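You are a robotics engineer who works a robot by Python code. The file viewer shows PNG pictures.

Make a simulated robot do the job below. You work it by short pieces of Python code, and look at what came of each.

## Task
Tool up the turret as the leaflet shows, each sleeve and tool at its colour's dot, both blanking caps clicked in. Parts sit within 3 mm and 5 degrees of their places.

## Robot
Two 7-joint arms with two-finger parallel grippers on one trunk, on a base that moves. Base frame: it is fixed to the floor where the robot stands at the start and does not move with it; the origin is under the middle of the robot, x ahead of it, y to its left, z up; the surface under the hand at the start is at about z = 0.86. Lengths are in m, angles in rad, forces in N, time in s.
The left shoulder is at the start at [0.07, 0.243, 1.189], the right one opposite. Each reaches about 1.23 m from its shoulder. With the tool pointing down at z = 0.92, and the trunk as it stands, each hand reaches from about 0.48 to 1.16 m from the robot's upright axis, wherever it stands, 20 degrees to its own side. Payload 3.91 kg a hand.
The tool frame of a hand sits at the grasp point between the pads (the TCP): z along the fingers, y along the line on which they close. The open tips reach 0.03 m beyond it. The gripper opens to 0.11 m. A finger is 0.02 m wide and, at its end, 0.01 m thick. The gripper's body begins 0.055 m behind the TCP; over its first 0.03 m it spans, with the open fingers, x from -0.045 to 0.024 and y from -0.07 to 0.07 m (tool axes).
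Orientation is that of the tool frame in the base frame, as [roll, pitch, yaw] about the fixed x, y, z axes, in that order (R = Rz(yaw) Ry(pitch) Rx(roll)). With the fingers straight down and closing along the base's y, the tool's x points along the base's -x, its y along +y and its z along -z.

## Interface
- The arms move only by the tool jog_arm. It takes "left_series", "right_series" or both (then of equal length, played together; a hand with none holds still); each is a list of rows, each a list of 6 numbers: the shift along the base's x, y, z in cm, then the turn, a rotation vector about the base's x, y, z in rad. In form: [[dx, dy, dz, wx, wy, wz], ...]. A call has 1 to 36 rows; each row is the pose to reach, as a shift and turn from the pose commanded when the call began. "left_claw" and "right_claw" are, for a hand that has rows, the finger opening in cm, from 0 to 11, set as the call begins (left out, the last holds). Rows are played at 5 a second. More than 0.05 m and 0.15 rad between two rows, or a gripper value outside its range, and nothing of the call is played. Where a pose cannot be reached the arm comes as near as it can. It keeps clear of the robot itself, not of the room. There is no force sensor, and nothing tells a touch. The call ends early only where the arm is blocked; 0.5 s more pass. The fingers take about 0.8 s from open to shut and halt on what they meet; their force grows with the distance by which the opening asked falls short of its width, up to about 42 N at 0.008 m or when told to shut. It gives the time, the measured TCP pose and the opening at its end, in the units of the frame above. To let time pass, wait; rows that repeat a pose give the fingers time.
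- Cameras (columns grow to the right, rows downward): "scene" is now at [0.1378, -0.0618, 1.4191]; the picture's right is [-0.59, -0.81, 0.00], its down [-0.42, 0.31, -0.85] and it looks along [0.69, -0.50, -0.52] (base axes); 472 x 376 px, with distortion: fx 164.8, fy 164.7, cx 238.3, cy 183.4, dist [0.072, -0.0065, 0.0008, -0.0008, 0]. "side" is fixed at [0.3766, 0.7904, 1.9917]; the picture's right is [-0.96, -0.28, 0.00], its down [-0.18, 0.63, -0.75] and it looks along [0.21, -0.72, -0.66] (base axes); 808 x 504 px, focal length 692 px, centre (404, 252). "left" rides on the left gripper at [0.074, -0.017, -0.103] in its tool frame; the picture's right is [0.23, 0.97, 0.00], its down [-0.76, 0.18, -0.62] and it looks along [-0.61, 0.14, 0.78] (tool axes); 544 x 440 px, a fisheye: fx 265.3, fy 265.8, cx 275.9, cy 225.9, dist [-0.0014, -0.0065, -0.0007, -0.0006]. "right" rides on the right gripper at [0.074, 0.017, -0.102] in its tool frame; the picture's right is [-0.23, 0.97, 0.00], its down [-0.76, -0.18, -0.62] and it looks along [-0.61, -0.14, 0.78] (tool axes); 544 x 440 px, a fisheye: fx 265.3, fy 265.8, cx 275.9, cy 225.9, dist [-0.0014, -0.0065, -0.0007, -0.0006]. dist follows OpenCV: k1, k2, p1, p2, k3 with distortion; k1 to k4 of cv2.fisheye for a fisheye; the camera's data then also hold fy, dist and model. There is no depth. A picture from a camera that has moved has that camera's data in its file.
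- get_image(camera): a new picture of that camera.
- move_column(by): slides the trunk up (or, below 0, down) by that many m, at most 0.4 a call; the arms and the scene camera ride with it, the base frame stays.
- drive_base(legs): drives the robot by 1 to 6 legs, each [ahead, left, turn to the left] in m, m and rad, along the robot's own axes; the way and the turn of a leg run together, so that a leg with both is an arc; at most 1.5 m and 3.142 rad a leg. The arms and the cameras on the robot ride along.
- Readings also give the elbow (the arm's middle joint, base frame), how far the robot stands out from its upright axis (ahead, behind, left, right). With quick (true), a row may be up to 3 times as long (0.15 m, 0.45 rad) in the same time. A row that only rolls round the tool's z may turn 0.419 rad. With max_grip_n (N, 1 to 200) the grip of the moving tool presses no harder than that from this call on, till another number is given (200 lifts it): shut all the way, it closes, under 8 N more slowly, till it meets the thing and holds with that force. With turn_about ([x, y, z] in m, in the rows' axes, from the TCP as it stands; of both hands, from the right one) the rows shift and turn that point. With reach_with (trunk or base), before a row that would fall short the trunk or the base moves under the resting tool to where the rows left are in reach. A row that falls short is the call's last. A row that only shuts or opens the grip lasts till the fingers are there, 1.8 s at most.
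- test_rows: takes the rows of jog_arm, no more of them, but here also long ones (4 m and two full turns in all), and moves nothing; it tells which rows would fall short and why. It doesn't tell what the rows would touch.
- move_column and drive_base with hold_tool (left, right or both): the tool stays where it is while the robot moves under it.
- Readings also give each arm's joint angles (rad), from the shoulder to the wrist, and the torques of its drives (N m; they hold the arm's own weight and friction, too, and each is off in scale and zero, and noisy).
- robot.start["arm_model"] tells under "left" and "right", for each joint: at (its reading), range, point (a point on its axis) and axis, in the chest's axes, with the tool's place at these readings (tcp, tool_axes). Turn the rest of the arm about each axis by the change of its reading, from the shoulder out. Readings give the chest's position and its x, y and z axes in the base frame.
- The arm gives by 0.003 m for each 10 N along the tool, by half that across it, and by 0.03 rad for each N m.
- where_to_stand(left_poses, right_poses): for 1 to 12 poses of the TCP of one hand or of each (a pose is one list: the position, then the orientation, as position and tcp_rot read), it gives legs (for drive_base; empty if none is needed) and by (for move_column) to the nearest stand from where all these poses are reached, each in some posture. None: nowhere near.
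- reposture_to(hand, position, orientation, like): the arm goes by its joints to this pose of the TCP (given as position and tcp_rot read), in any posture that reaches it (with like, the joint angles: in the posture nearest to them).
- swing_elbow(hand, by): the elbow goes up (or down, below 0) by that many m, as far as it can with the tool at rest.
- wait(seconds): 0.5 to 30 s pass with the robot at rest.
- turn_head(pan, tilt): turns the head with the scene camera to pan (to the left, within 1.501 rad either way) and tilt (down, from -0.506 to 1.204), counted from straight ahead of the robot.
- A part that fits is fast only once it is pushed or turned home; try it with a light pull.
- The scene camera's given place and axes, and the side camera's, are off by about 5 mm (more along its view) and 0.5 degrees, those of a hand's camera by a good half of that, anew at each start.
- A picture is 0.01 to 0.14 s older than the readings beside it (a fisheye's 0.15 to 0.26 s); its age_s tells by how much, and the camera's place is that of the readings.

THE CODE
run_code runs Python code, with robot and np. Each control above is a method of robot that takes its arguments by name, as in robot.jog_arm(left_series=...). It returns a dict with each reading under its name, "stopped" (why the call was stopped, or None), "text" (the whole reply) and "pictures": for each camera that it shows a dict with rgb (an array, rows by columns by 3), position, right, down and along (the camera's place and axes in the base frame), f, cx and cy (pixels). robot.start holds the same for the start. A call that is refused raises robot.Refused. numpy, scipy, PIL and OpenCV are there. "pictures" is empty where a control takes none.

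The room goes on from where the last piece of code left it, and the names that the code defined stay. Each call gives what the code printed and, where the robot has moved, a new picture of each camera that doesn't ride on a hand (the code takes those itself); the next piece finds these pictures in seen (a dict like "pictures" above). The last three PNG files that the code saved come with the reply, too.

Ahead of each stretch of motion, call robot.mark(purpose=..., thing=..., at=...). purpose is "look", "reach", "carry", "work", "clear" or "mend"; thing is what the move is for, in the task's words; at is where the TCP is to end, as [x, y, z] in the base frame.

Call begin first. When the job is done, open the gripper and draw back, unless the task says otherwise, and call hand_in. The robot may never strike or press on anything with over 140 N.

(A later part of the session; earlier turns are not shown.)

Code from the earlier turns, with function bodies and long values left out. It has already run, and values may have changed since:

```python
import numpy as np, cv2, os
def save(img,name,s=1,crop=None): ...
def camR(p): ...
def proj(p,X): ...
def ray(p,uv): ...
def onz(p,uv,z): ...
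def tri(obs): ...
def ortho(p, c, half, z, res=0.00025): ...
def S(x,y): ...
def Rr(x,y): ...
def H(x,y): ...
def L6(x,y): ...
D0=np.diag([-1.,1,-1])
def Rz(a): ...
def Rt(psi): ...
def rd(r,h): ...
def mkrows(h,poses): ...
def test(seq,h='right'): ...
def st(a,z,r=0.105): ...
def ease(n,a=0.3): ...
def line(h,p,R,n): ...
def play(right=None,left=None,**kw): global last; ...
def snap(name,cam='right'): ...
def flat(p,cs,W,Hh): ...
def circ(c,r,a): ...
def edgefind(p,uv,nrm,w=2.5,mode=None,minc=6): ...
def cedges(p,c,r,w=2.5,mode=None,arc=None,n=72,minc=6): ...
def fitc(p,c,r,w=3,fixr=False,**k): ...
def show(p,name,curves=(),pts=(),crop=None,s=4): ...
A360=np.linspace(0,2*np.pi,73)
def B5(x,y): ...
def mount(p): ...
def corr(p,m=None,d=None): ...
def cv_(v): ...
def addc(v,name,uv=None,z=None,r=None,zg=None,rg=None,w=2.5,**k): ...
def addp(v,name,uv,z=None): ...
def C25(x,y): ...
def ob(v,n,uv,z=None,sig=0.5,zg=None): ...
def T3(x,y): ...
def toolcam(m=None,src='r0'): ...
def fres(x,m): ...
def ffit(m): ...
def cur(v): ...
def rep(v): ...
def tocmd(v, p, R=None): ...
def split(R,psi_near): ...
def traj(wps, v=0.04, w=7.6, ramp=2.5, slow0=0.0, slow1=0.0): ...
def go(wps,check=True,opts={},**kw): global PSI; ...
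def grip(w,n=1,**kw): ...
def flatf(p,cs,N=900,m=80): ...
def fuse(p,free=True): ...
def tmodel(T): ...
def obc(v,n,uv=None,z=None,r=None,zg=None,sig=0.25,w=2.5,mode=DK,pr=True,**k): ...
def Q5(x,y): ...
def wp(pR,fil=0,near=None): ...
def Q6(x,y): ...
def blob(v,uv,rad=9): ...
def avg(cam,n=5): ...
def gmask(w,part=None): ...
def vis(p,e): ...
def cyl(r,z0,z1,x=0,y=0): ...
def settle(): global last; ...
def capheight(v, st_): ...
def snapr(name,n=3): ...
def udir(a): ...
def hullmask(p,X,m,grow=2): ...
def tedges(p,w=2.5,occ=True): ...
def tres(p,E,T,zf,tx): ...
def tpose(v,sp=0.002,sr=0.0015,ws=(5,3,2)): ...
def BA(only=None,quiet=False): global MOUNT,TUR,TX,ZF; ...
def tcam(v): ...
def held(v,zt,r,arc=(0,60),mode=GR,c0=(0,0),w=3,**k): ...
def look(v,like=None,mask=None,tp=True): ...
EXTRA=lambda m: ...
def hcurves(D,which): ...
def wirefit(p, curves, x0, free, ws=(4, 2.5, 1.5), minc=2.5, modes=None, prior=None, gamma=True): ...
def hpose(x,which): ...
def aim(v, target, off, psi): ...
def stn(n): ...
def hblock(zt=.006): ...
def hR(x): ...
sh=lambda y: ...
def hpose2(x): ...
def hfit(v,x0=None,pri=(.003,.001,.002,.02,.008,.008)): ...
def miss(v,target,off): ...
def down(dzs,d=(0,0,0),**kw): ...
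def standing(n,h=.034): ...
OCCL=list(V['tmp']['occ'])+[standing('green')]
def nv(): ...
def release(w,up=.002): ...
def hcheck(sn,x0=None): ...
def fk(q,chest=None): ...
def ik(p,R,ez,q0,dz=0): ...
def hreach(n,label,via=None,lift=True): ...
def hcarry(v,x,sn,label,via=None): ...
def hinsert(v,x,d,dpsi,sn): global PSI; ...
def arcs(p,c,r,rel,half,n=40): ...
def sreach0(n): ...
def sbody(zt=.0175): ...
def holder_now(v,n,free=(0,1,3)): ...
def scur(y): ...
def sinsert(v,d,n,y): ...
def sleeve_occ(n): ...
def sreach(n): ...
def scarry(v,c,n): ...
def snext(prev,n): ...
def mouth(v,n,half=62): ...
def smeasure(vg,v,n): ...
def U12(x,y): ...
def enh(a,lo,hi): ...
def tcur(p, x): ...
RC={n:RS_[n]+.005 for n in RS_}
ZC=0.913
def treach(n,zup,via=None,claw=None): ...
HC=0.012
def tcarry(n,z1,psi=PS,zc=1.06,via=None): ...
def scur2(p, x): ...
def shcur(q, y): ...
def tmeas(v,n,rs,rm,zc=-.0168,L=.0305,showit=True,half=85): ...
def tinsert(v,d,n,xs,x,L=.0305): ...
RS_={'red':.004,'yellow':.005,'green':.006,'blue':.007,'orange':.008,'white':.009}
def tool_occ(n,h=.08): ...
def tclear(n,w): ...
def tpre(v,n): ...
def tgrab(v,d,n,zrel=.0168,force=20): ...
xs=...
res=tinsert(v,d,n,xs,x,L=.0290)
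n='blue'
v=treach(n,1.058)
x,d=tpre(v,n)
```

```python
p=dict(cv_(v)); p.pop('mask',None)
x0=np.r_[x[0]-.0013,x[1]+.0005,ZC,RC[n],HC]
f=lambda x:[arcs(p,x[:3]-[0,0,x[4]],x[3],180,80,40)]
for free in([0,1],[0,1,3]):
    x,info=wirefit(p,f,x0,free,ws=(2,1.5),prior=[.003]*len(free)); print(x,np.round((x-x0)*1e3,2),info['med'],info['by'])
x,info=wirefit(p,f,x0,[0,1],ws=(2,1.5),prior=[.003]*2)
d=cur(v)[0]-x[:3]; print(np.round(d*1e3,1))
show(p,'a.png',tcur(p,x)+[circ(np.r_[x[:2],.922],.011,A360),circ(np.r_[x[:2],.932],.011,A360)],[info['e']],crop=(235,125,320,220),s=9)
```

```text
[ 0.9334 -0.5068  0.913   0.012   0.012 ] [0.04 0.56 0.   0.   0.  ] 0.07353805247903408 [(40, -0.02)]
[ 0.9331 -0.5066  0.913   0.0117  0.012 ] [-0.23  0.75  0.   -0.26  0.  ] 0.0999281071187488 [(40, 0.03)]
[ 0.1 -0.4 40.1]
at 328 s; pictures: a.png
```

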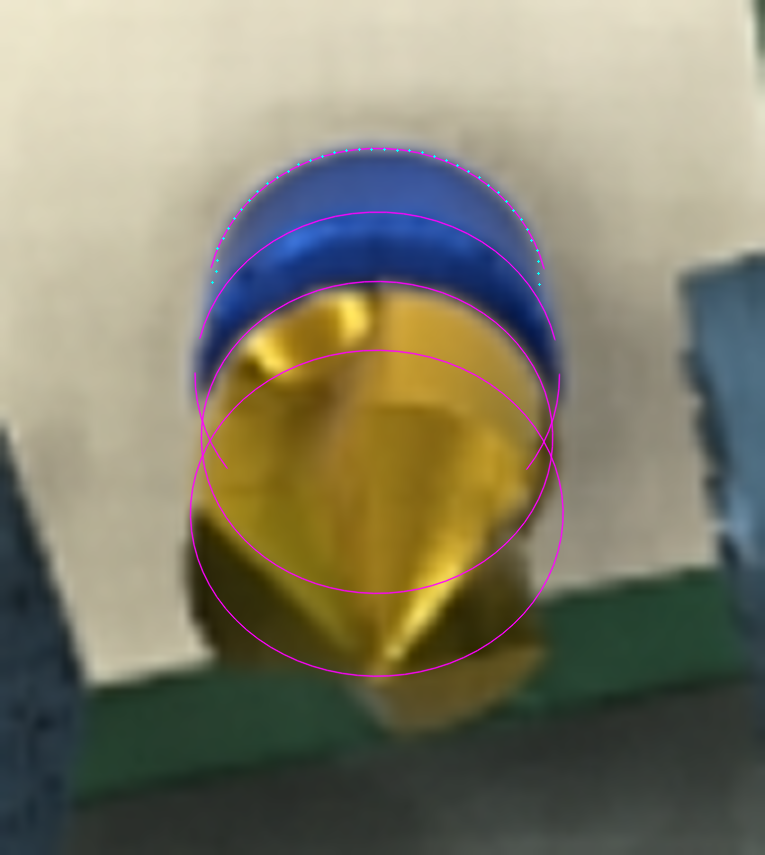

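```python
if tgrab(v,d,n):
    vg=nv(); snapr(vg)
    v=tcarry(n,1.027)
    x,y,xs,d=tmeas(v,n,RS_[n]-.0001,RS_[n]+.0008,half=50)
```

```text
rows 4 t 329.0 stopped None p [ 0.9335 -0.5071  0.928 ] err mm [-0.9  1.6  0.6] rot err [-0.0008  0.0024 -0.0011] w 0.04 q [1.297, 0.824, -1.553, 1.112, -1.66, 1.318, -2.477]
t 330.6 stopped None p [ 0.9334 -0.507   0.9284] err mm [-1.   1.7  1. ] rot err [-0.0045  0.0039 -0.0021] w 0.0234 q [1.299, 0.822, -1.553, 1.11, -1.66, 1.321, -2.477]
width 0.0234 expected 0.024
r84 meas-cmd [-0.5  1.7  1.4] rot [-3.3  4.2 -0.9]
rows 19 t 335.5 stopped None p [ 0.7334 -0.0911  1.0282] err mm [-1.8  1.9  1.2] rot err [-0.0045  0.0039 -0.0021] w 0.0234 q [1.379, 0.658, -1.587, 1.854, -1.759, 1.485, -1.569]
r85 meas-cmd [-0.9  1.2  2.1] rot [-4.7  5.4 -2. ]
r85 dv [-0.   0.3 -0.3  0.3 -0.2  0.5] n 212 med px 0.11 tcp [ 0.7342 -0.0914  1.0288]
collar [  1.1   -0.32 -16.8   12.    12.  ] 0.35 [(24, -0.34), (30, 0.19), (6, 0.15), (2, -0.51)]
shank end [  0.62   0.23 -59.3    6.9 ] 0.08 [(24, 0.03)]
sleeve [ 0.39 -0.44  0.    0.    0.17] [ 0.7352 -0.0926  0.9637  0.0173  0.008 ] 0.12 [(40, 0.03), (12, -0.06), (30, -0.02)]
r85 part - target, mm [-0.64  0.95  5.76] tilt mrad [-4.4  5.2] psi -21.09
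at 336 s; pictures: scene, side, a.png, b.png
```

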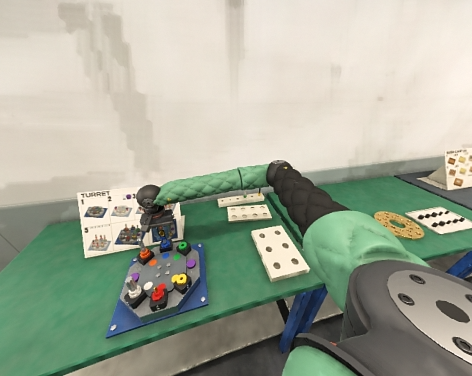

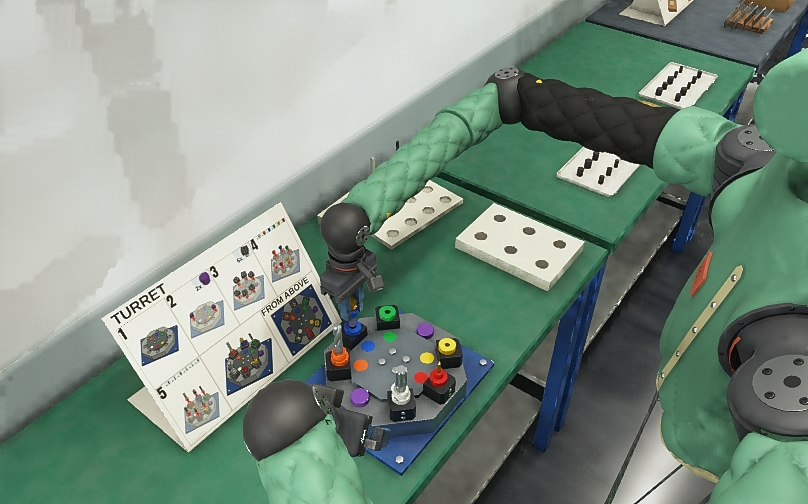

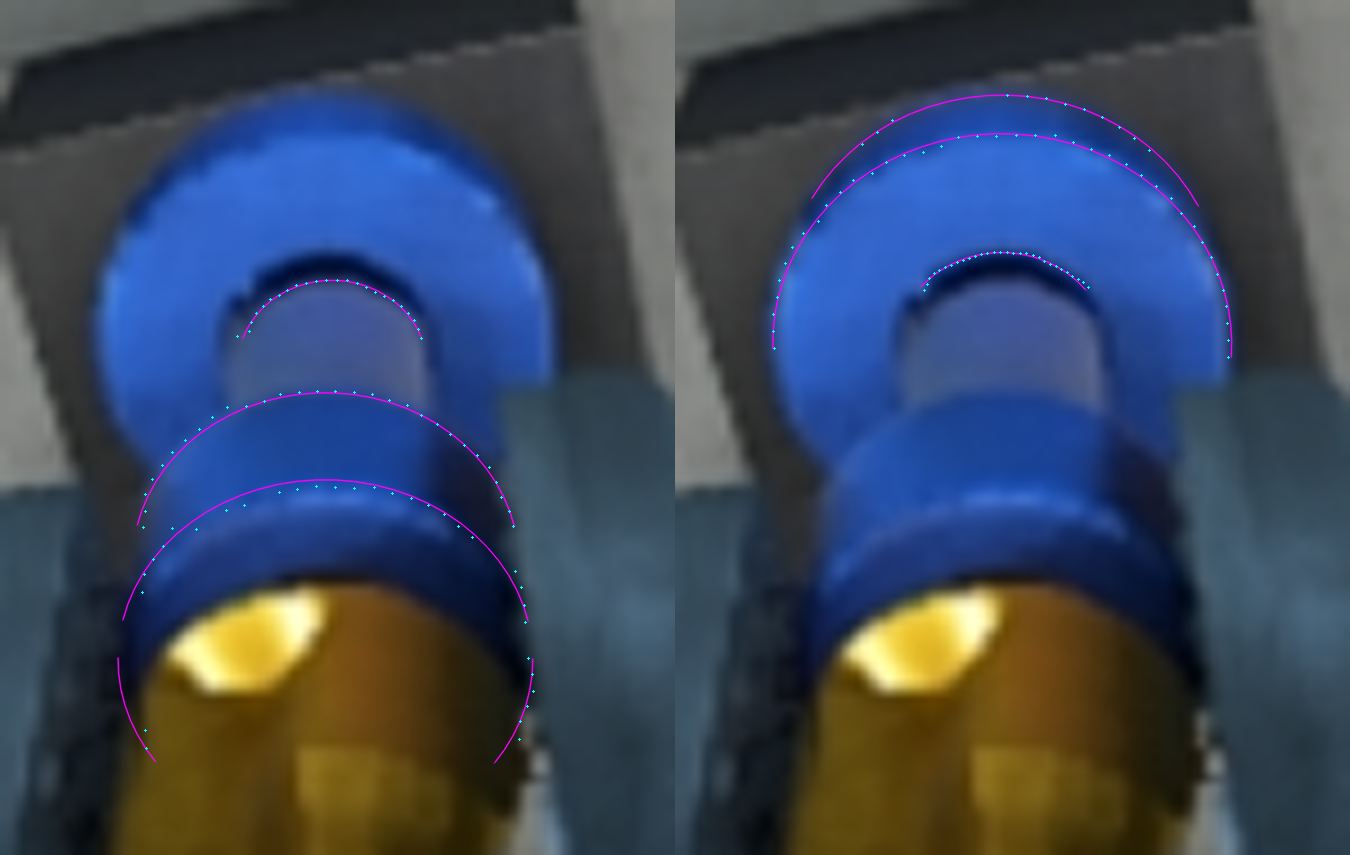

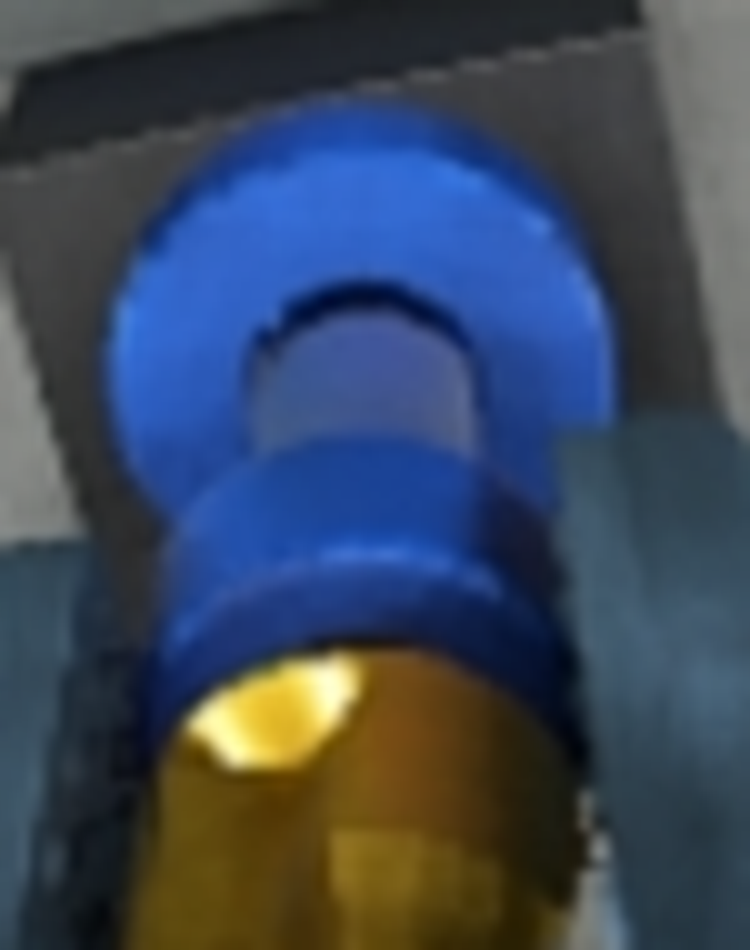

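```python
d=miss(v,xs[:3],D0@np.r_[0.0005,0.0001,-.0588])
res=tinsert(v,d,n,xs,x,L=.0290); print(res)
```

```text
r85 part - target, mm [-0.8   0.87  6.26] tilt mrad [-4.4  5.2] psi -21.09
t 337.3 stopped None p [ 0.7354 -0.0927  1.0148] err mm [-0.5  1.2  0.1] rot err [-0.0031  0.0076 -0.0011] w 0.0234 q [1.365, 0.656, -1.593, 1.845, -1.772, 1.473, -1.574]
t 338.4 stopped None p [ 0.7344 -0.0915  0.9941] err mm [-1.5  2.4  3.9] rot err [-0.0036  0.0035 -0.0011] w 0.0234 q [1.342, 0.651, -1.604, 1.831, -1.796, 1.452, -1.578]
r86 meas-cmd [-1.2  1.4  3.7] rot [-1.7  1.2 -2.1]
r86 dv [ 0.   0.2  0.7 -0.8  0.6  0.8] n 193 med px 0.12 tcp [ 0.7348 -0.0923  0.9946]
r86 part - target, mm [ 0.4  -0.44  2.11] tilt mrad [-2.6  1.9] psi -21.08
('r86', array([ 0.0004, -0.0004,  0.0021]))
at 339 s; pictures: scene, side, b.png
```

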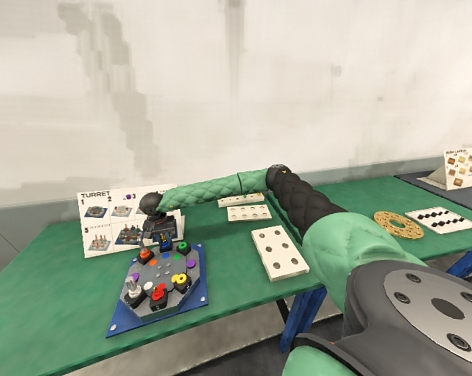

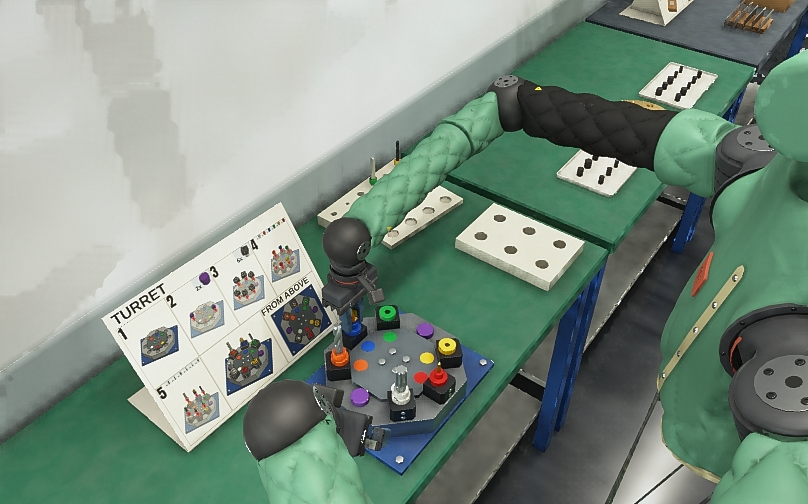

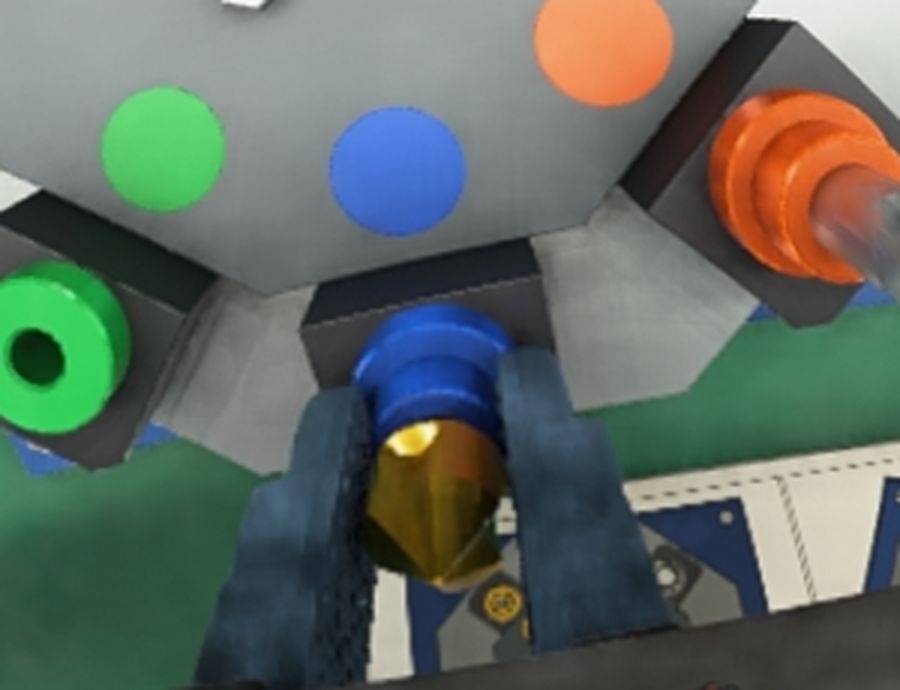

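```python
tclear('blue',3.6); OCCL[-1]=tool_occ('blue',.05)
n='yellow'
v=treach(n,1.064)
x,d=tpre(v,n)
```

```text
t 339.9 stopped None p [ 0.7344 -0.0927  0.9964] err mm [-1.5  1.2  2.2] rot err [-0.0021  0.0019 -0.0021] w 0.0361 q [1.344, 0.654, -1.602, 1.834, -1.796, 1.452, -1.576]
rows 22 t 345.5 stopped None p [ 0.8379 -0.7595  0.952 ] err mm [-0.1  2.4  1. ] rot err [-0.0021  0.0019 -0.0021] w 0.0361 q [1.29, 1.075, -1.55, 1.033, -1.571, 1.302, -2.817]
r87 meas-cmd [0.1 2.2 1.2] rot [-0.8  1.9 -1.7]
yellow [ 0.8375 -0.7589  0.913   0.01    0.012 ] [-0.5  1.6  0.   0.   0. ] 0.23 [(23, 0.1), (28, -0.14), (8, -0.68), (8, -0.69)]
 free r [-0.3  0.2  0.  -0.3  0. ] 0.19
tcp - collar top [ 0.6 -0.8 39.2]
at 346 s; pictures: scene, side, a.png, b.png
```

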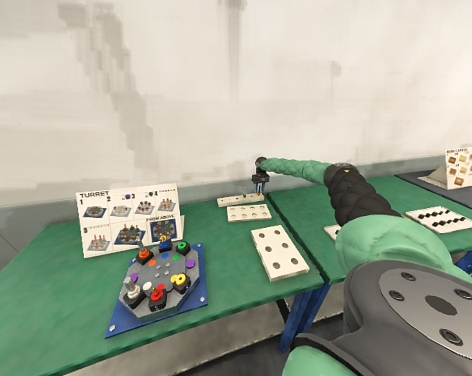

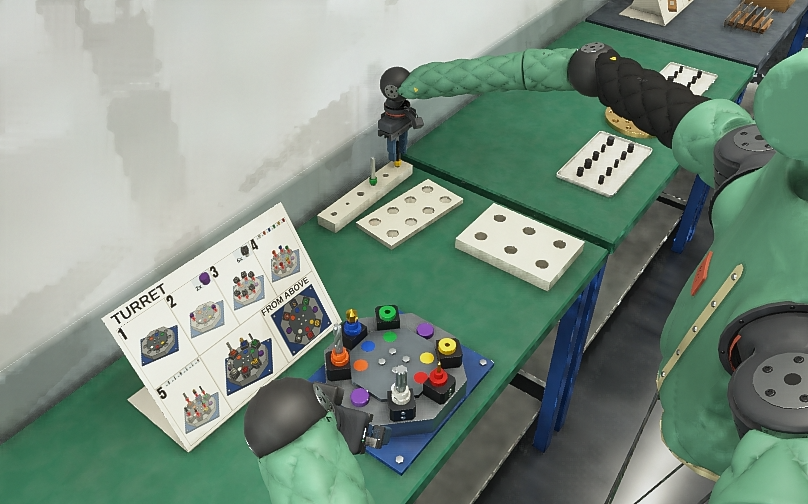

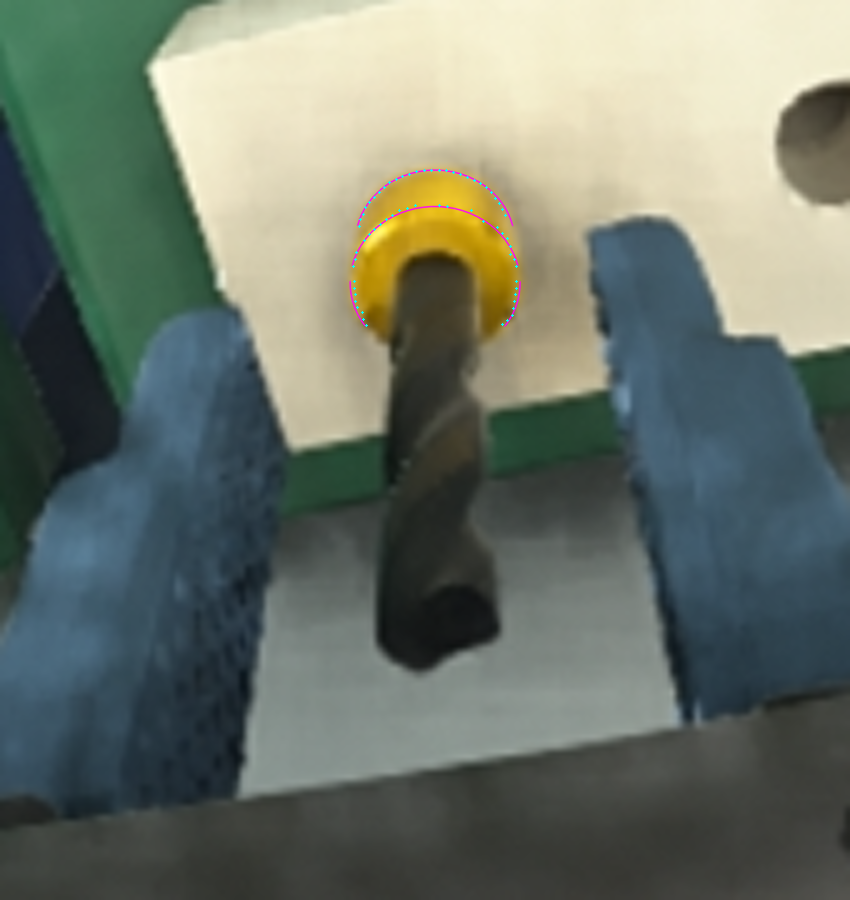

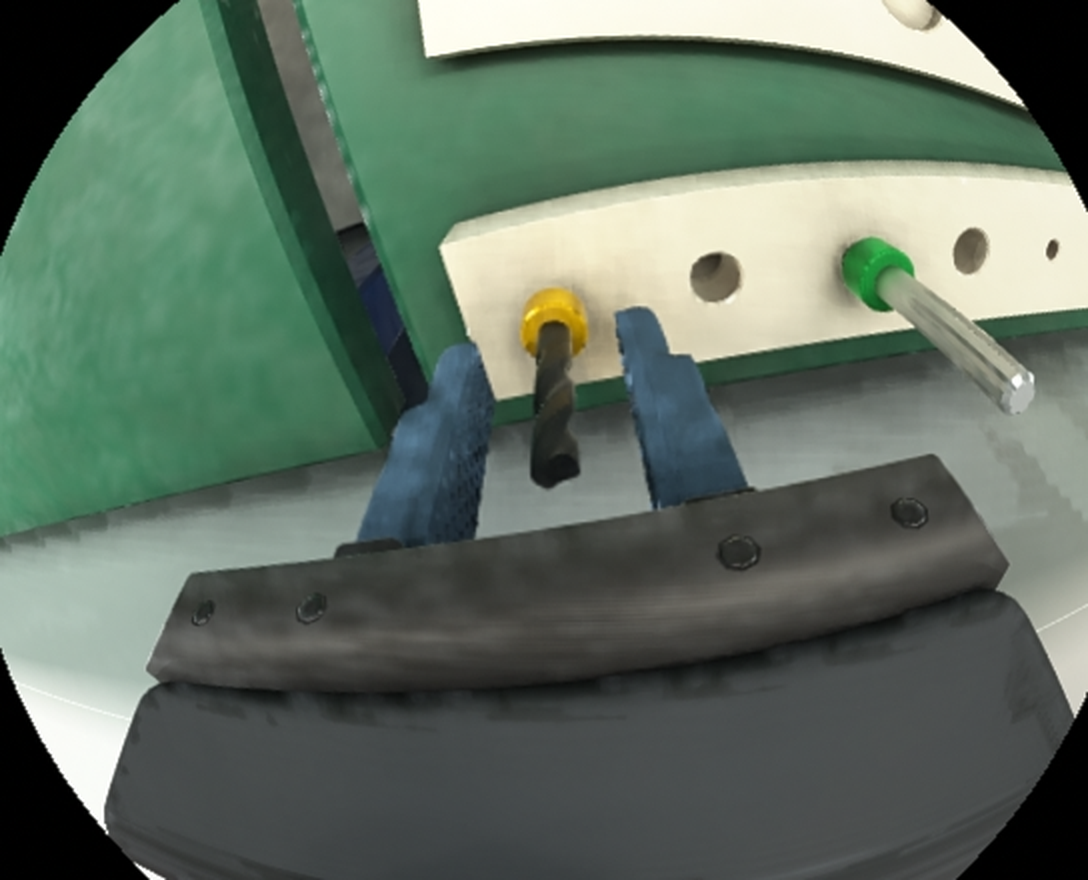

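```python
if tgrab(v,d,n):
    vg=nv(); snapr(vg)
    v=tcarry(n,1.027)
    x,y,xs,d=tmeas(v,n,RS_[n]-.0001,RS_[n]+.0008,half=50)
```

```text
rows 4 t 347.2 stopped None p [ 0.836  -0.7594  0.93  ] err mm [-1.5  1.9  1.7] rot err [-0.0011  0.0015 -0.0021] w 0.0361 q [1.262, 1.063, -1.55, 1.014, -1.567, 1.274, -2.824]
t 349.2 stopped None p [ 0.836  -0.7594  0.9302] err mm [-1.5  1.9  1.9] rot err [-0.0011  0.0015 -0.0021] w 0.019 q [1.262, 1.061, -1.548, 1.012, -1.566, 1.274, -2.826]
width 0.019 expected 0.02
r88 meas-cmd [-1.2  1.2  2.3] rot [ 0.6  2.  -1.7]
rows 25 t 355.4 stopped None p [ 0.5405 -0.096   1.0277] err mm [-1.   1.9  0.7] rot err [-0.0028 -0.     -0.0021] w 0.019 q [1.328, 0.773, -1.62, 2.283, -1.85, 1.52, -1.253]
r89 meas-cmd [-0.9  1.4  1.3] rot [-1.4  0.7 -1.2]
r89 dv [ 0.7  0.   0.2 -0.  -0.2  0.2] n 178 med px 0.10 tcp [ 0.5414 -0.0965  1.0285]
collar [ -0.2   -0.18 -16.8   10.    12.  ] 0.26 [(27, -0.16), (29, 0.02), (8, -0.94), (6, -0.89)]
shank end [ -0.14  -0.17 -59.3    4.9 ] 0.09 [(24, -0.04)]
sleeve [ 0.33 -0.31  0.    0.    0.03] [ 0.5415 -0.0974  0.9637  0.0173  0.0058] 0.11 [(36, 0.05), (19, -0.06), (30, -0.01)]
r89 part - target, mm [-0.39  0.73  5.52] tilt mrad [-1.4  0.5] psi -21.06
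at 356 s; pictures: scene, side, a.png, b.png
```

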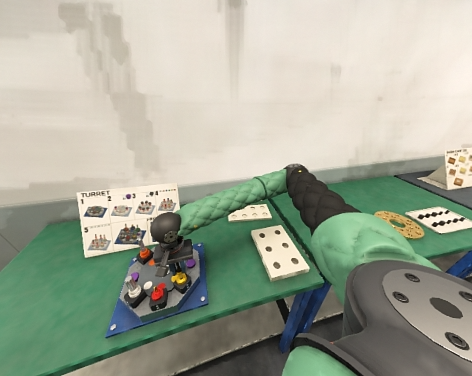

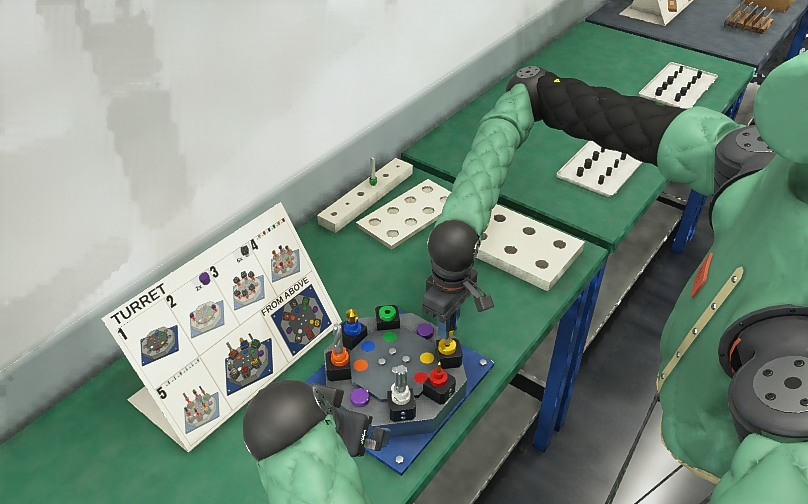

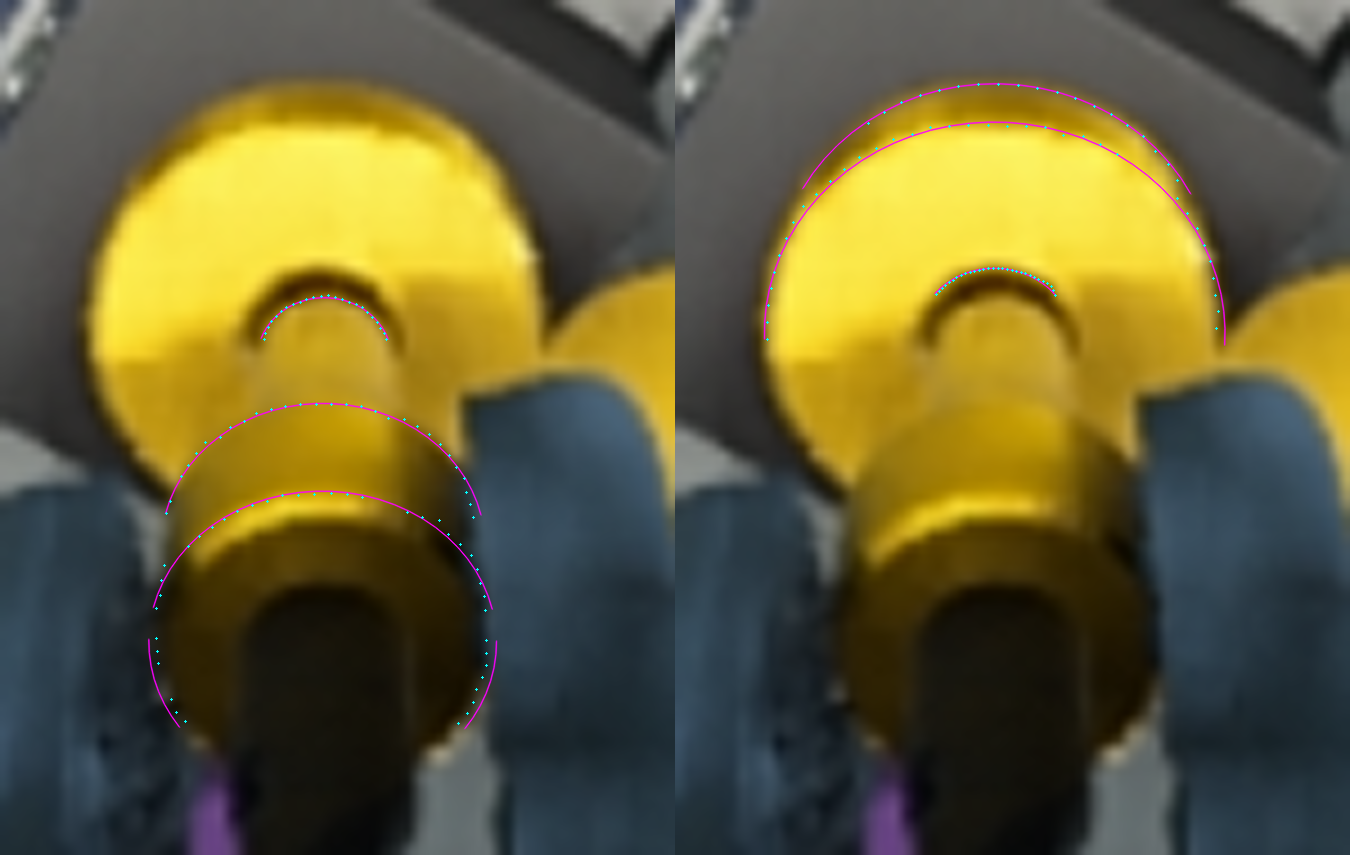

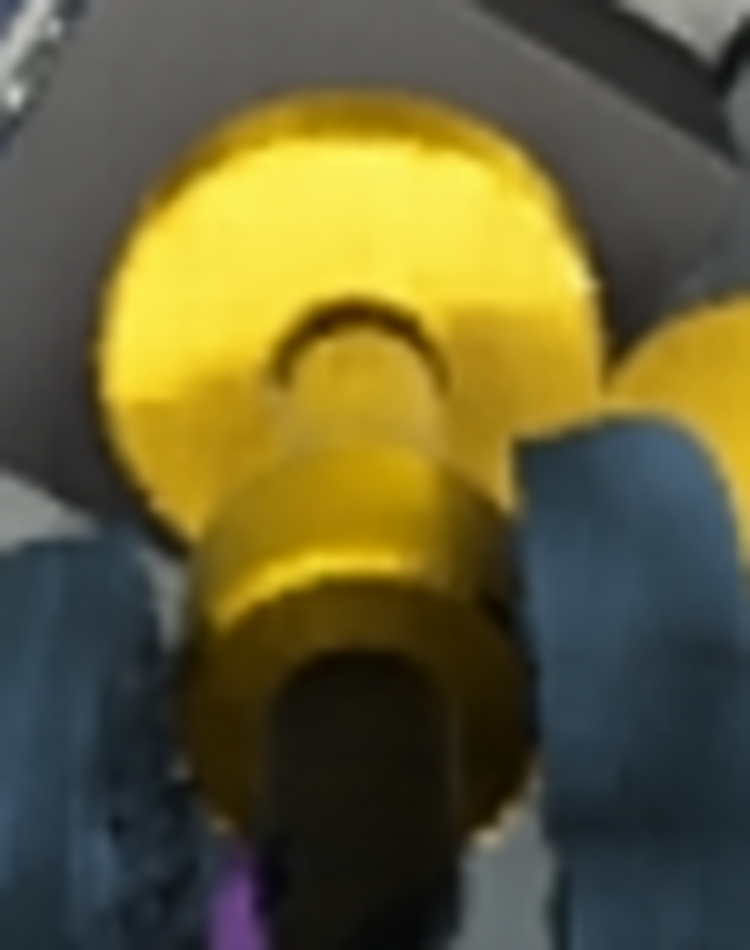

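```python
res=tinsert(v,d,n,xs,x,L=.0285); print(res)
```

```text
t 357.1 stopped None p [ 0.54   -0.0972  1.0158] err mm [-1.9  1.4  0.3] rot err [-0.0021  0.0019 -0.0021] w 0.019 q [1.312, 0.773, -1.628, 2.276, -1.873, 1.51, -1.255]
t 358.1 stopped None p [ 0.5401 -0.0972  0.9958] err mm [-1.8  1.4  4.3] rot err [-0.0028 -0.     -0.0021] w 0.019 q [1.286, 0.77, -1.646, 2.26, -1.909, 1.492, -1.262]
r90 meas-cmd [-1.5  1.2  4.5] rot [-1.3  1.1 -1.8]
r90 dv [ 0.7  0.5 -0.9  0.3 -0.2  0.9] n 139 med px 0.12 tcp [ 0.5411 -0.0968  0.9952]
r90 part - target, mm [-0.67  0.45  2.62] tilt mrad [-1.   0.9] psi -21.05
('r90', array([-0.0007,  0.0005,  0.0026]))
at 359 s; pictures: scene, side, b.png
```

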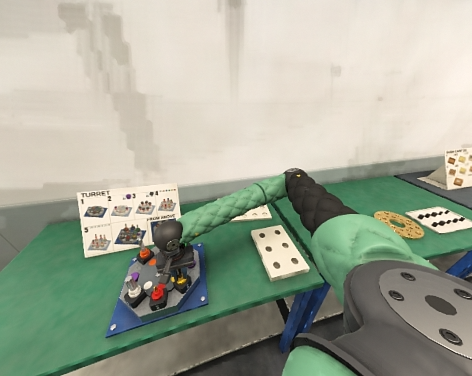

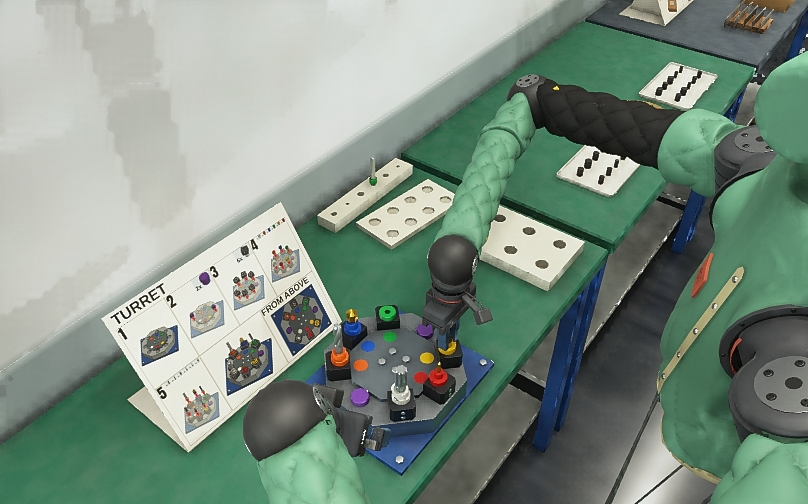

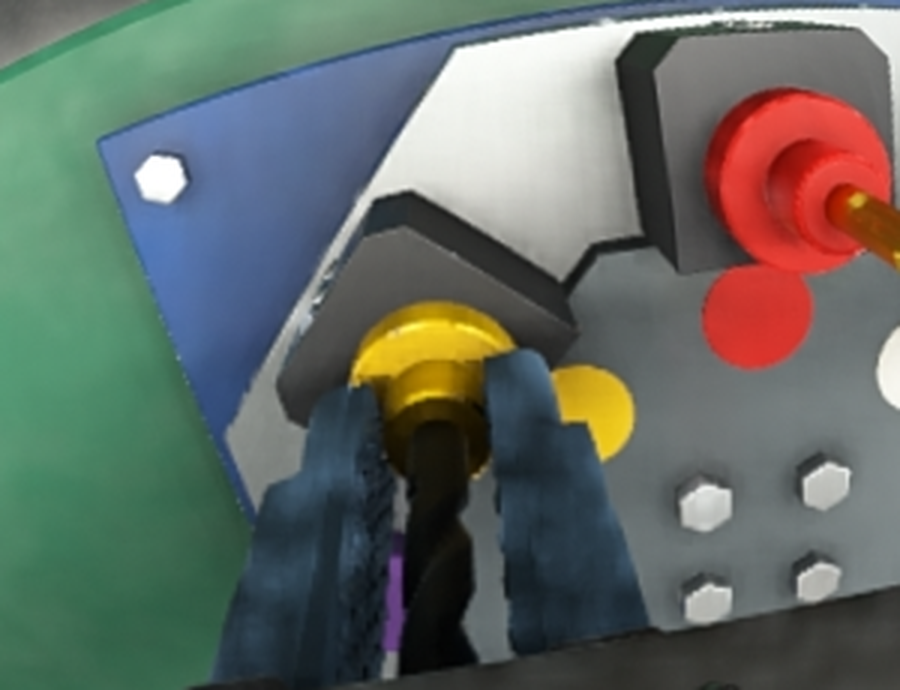

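```python
tclear('yellow',3.6)
n='green'
v=treach(n,1.096)
x,d=tpre(v,n)
```

```text
t 359.3 stopped None p [ 0.5412 -0.0963  0.9968] err mm [-0.7  2.3  1.3] rot err [-0.0021  0.0019 -0.0021] w 0.0359 q [1.29, 0.77, -1.644, 2.26, -1.904, 1.494, -1.262]
rows 22 t 364.8 stopped None p [ 0.8738 -0.6567  0.9514] err mm [-2.   3.2  0.4] rot err [-0.0008  0.0024 -0.0011] w 0.0359 q [1.299, 1.004, -1.541, 1.121, -1.618, 1.321, -2.653]
r91 meas-cmd [-1.5  2.5  1. ] rot [-1.5  3.4 -1.7]
green [ 0.8751 -0.6575  0.913   0.011   0.012 ] [-0.7  1.   0.   0.   0. ] 0.17 [(23, 0.13), (30, -0.14), (8, -0.36), (8, -0.21)]
 free r [-0.1  0.1  0.  -0.1  0. ] 0.15
tcp - collar top [-0.7  0.1 39. ]
at 365 s; pictures: scene, side, a.png, b.png
```

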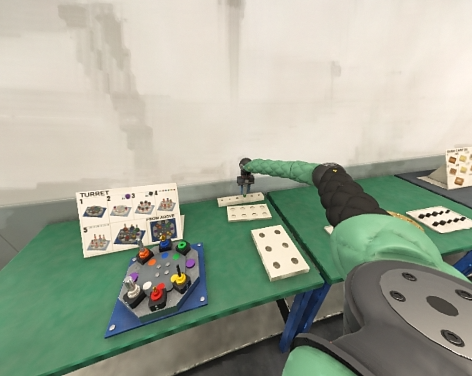

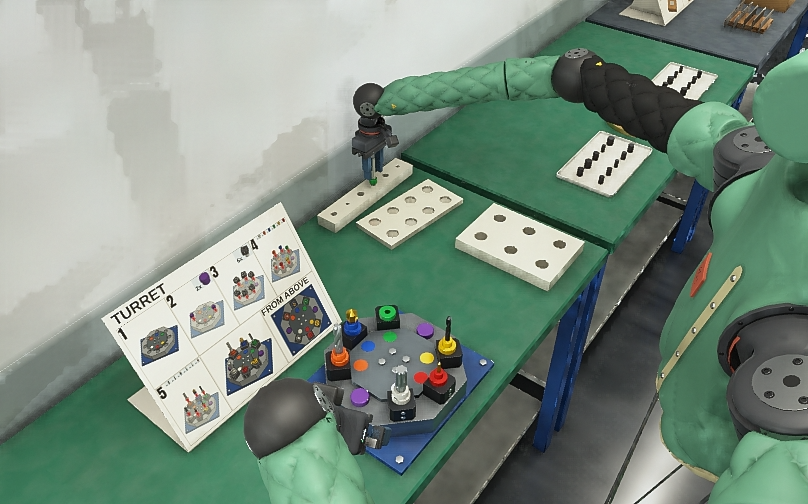

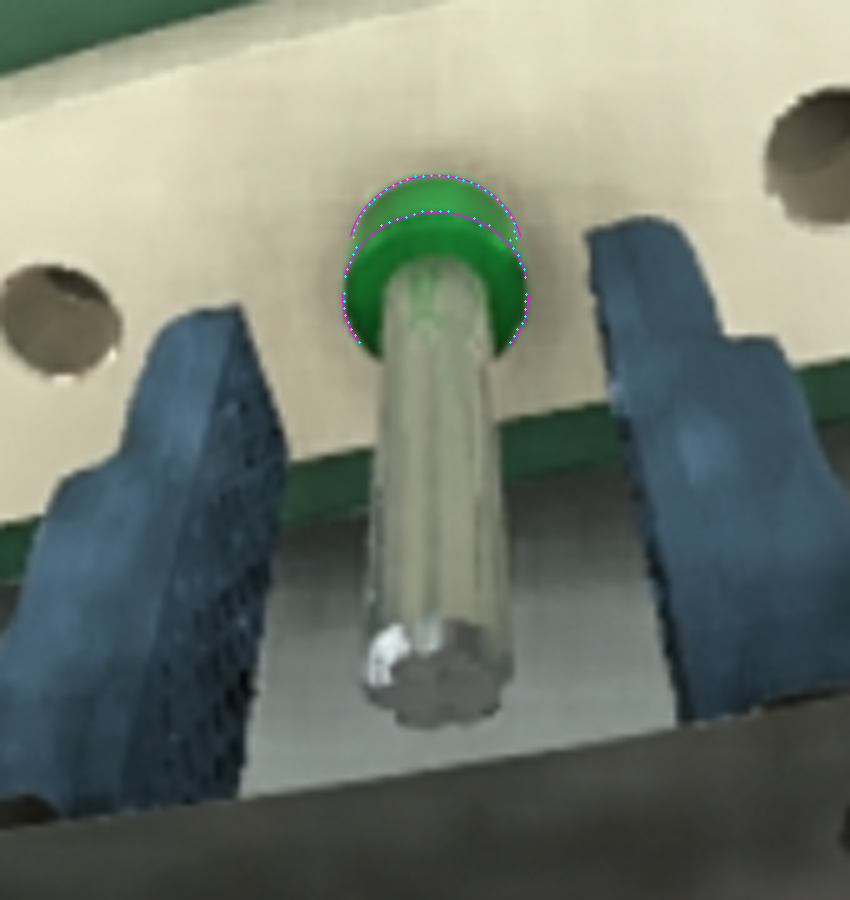

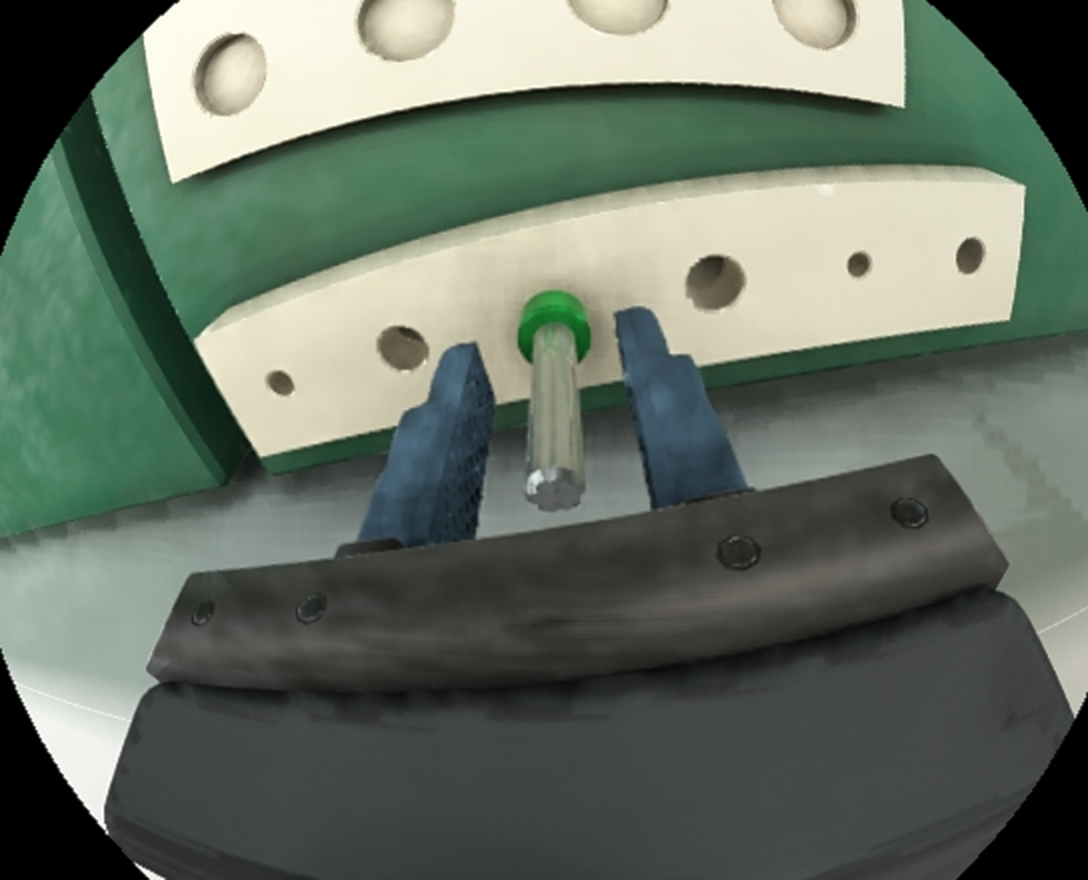

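```python
if tgrab(v,d,n):
    vg=nv(); snapr(vg)
    v=tcarry(n,1.027,zc=1.055)
    x,y,xs,d=tmeas(v,n,RS_[n]-.0001,RS_[n]+.0008,half=50)
```

```text
rows 4 t 366.6 stopped None p [ 0.8749 -0.6586  0.9304] err mm [-1.5  1.4  1.9] rot err [-0.0023  0.0041 -0.0021] w 0.0359 q [1.286, 0.988, -1.566, 1.094, -1.606, 1.288, -2.662]
t 368.1 stopped None p [ 0.8747 -0.6588  0.9306] err mm [-1.7  1.2  2.1] rot err [-0.0026  0.0032 -0.0001] w 0.0209 q [1.286, 0.986, -1.564, 1.094, -1.607, 1.288, -2.663]
width 0.0209 expected 0.022
r92 meas-cmd [-1.3  1.3  2.7] rot [-2.1  3.  -0.4]
rows 21 t 373.5 stopped None p [ 0.6782 -0.1495  1.0282] err mm [-1.7  1.6  1.2] rot err [-0.0008  0.0024 -0.0001] w 0.0209 q [1.37, 0.801, -1.592, 2.012, -1.773, 1.48, -1.553]
r93 meas-cmd [-1.6  1.3  1.4] rot [-1.4  3.8 -0.4]
r93 dv [ 0.9 -0.1  0.1  0.4 -0.7 -0.5] n 194 med px 0.13 tcp [ 0.6793 -0.15    1.0285]
collar [  0.52  -0.26 -16.8   11.    12.  ] 0.3 [(27, -0.24), (29, 0.14), (7, -0.59), (7, -0.48)]
shank end [  0.4    0.05 -59.3    5.9 ] 0.1 [(24, -0.04)]
sleeve [0.54 0.06 0.   0.   0.12] [ 0.6801 -0.1503  0.9637  0.0173  0.0069] 0.13 [(35, -0.12), (24, -0.01), (30, 0.01)]
r93 part - target, mm [-0.61  0.16  5.44] tilt mrad [-1.   3.2] psi -21.05
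at 374 s; pictures: scene, side, a.png, b.png
```

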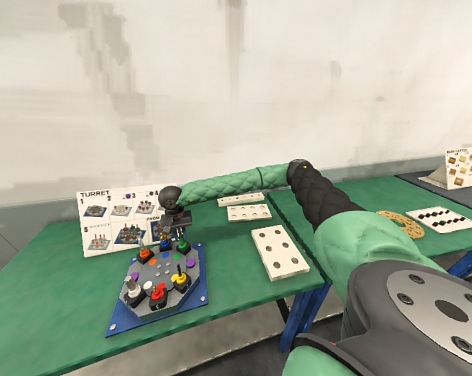

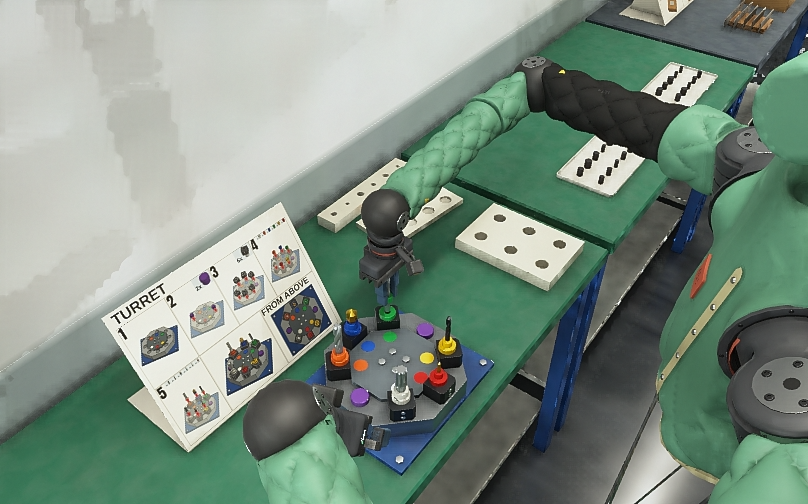

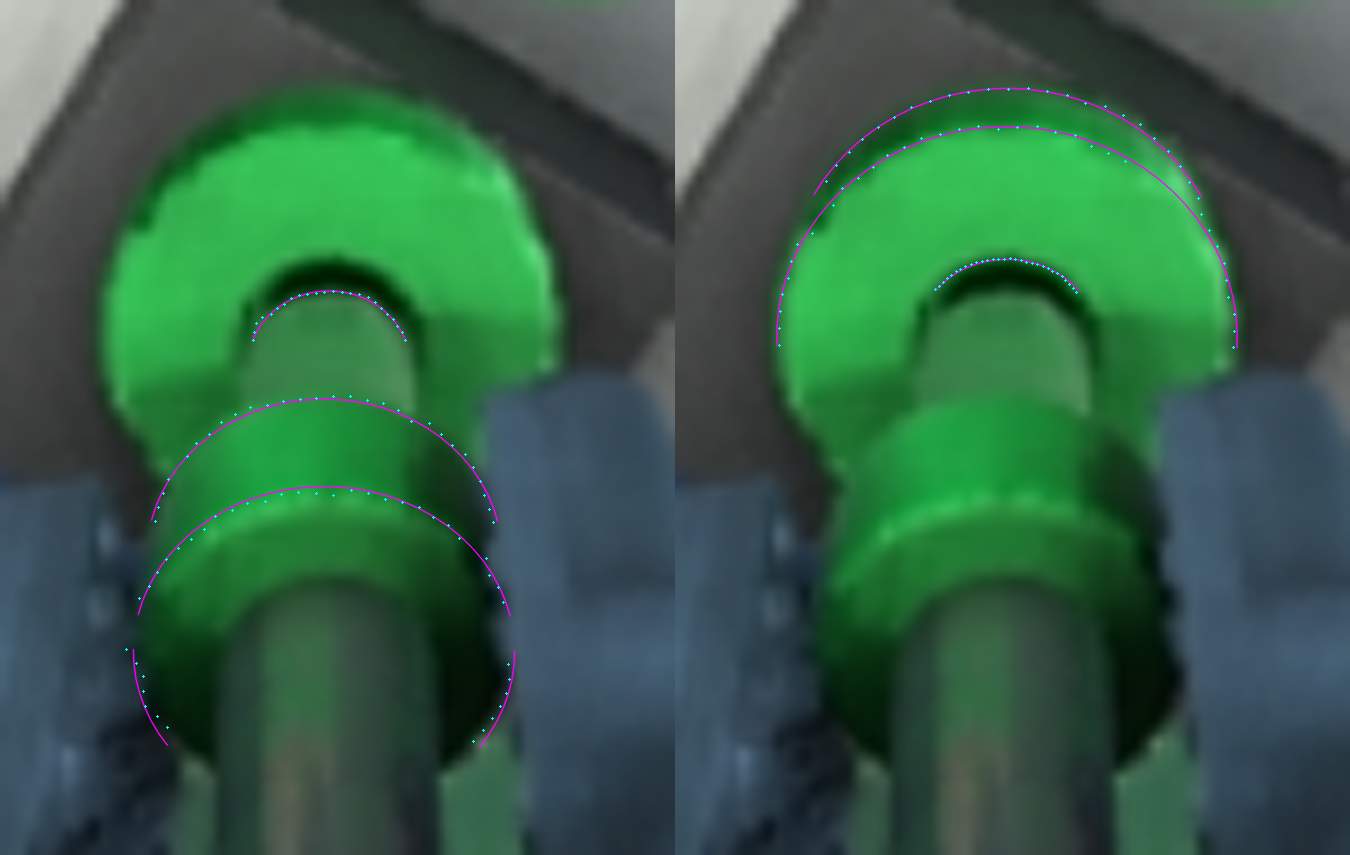

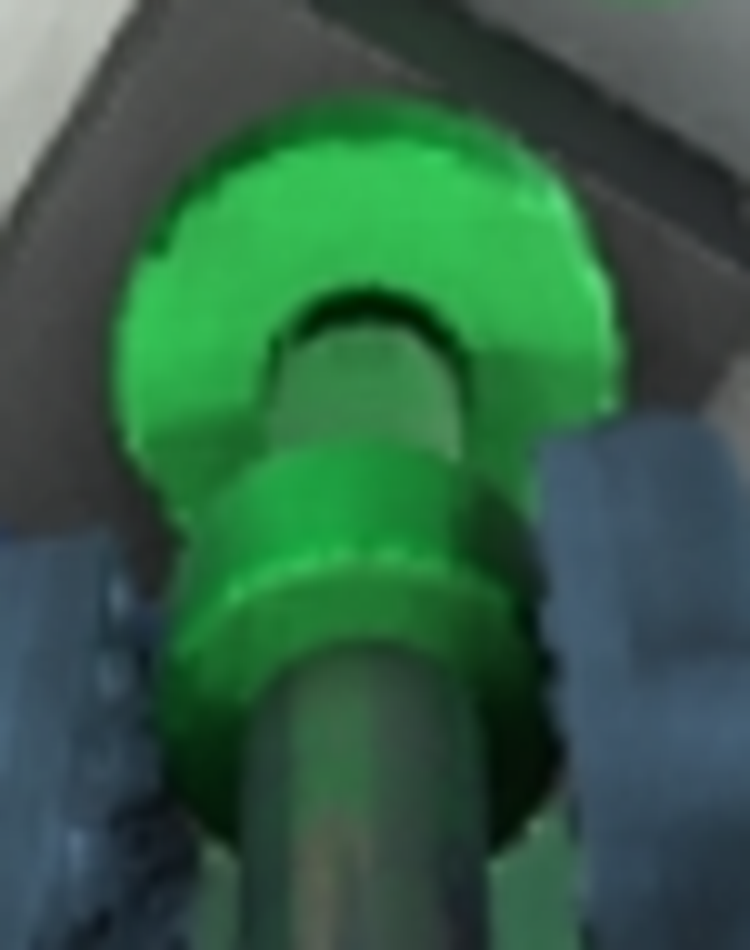

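```python
res=tinsert(v,d,n,xs,x,L=.0285); print(res)
```

```text
t 375.2 stopped None p [ 0.6779 -0.1506  1.0158] err mm [-2.6  0.7  0.2] rot err [-0.0012  0.0069  0.0009] w 0.0209 q [1.358, 0.798, -1.599, 2.004, -1.784, 1.47, -1.557]
t 376.3 stopped None p [ 0.6784 -0.149   0.9948] err mm [-2.1  2.3  3.2] rot err [-0.001   0.0047 -0.0031] w 0.0209 q [1.333, 0.792, -1.609, 1.988, -1.813, 1.449, -1.56]
r94 meas-cmd [-0.8  1.8  3.8] rot [-1.1  4.5 -1.6]
r94 dv [-0.  -0.6  0.3  0.1 -0.6 -0.4] n 194 med px 0.15 tcp [ 0.6797 -0.1501  0.9957]
r94 part - target, mm [-0.13 -0.27  3.14] tilt mrad [-1.1  3.9] psi -21.12
('r94', array([-0.0001, -0.0003,  0.0031]))
at 377 s; pictures: scene, side, b.png
```

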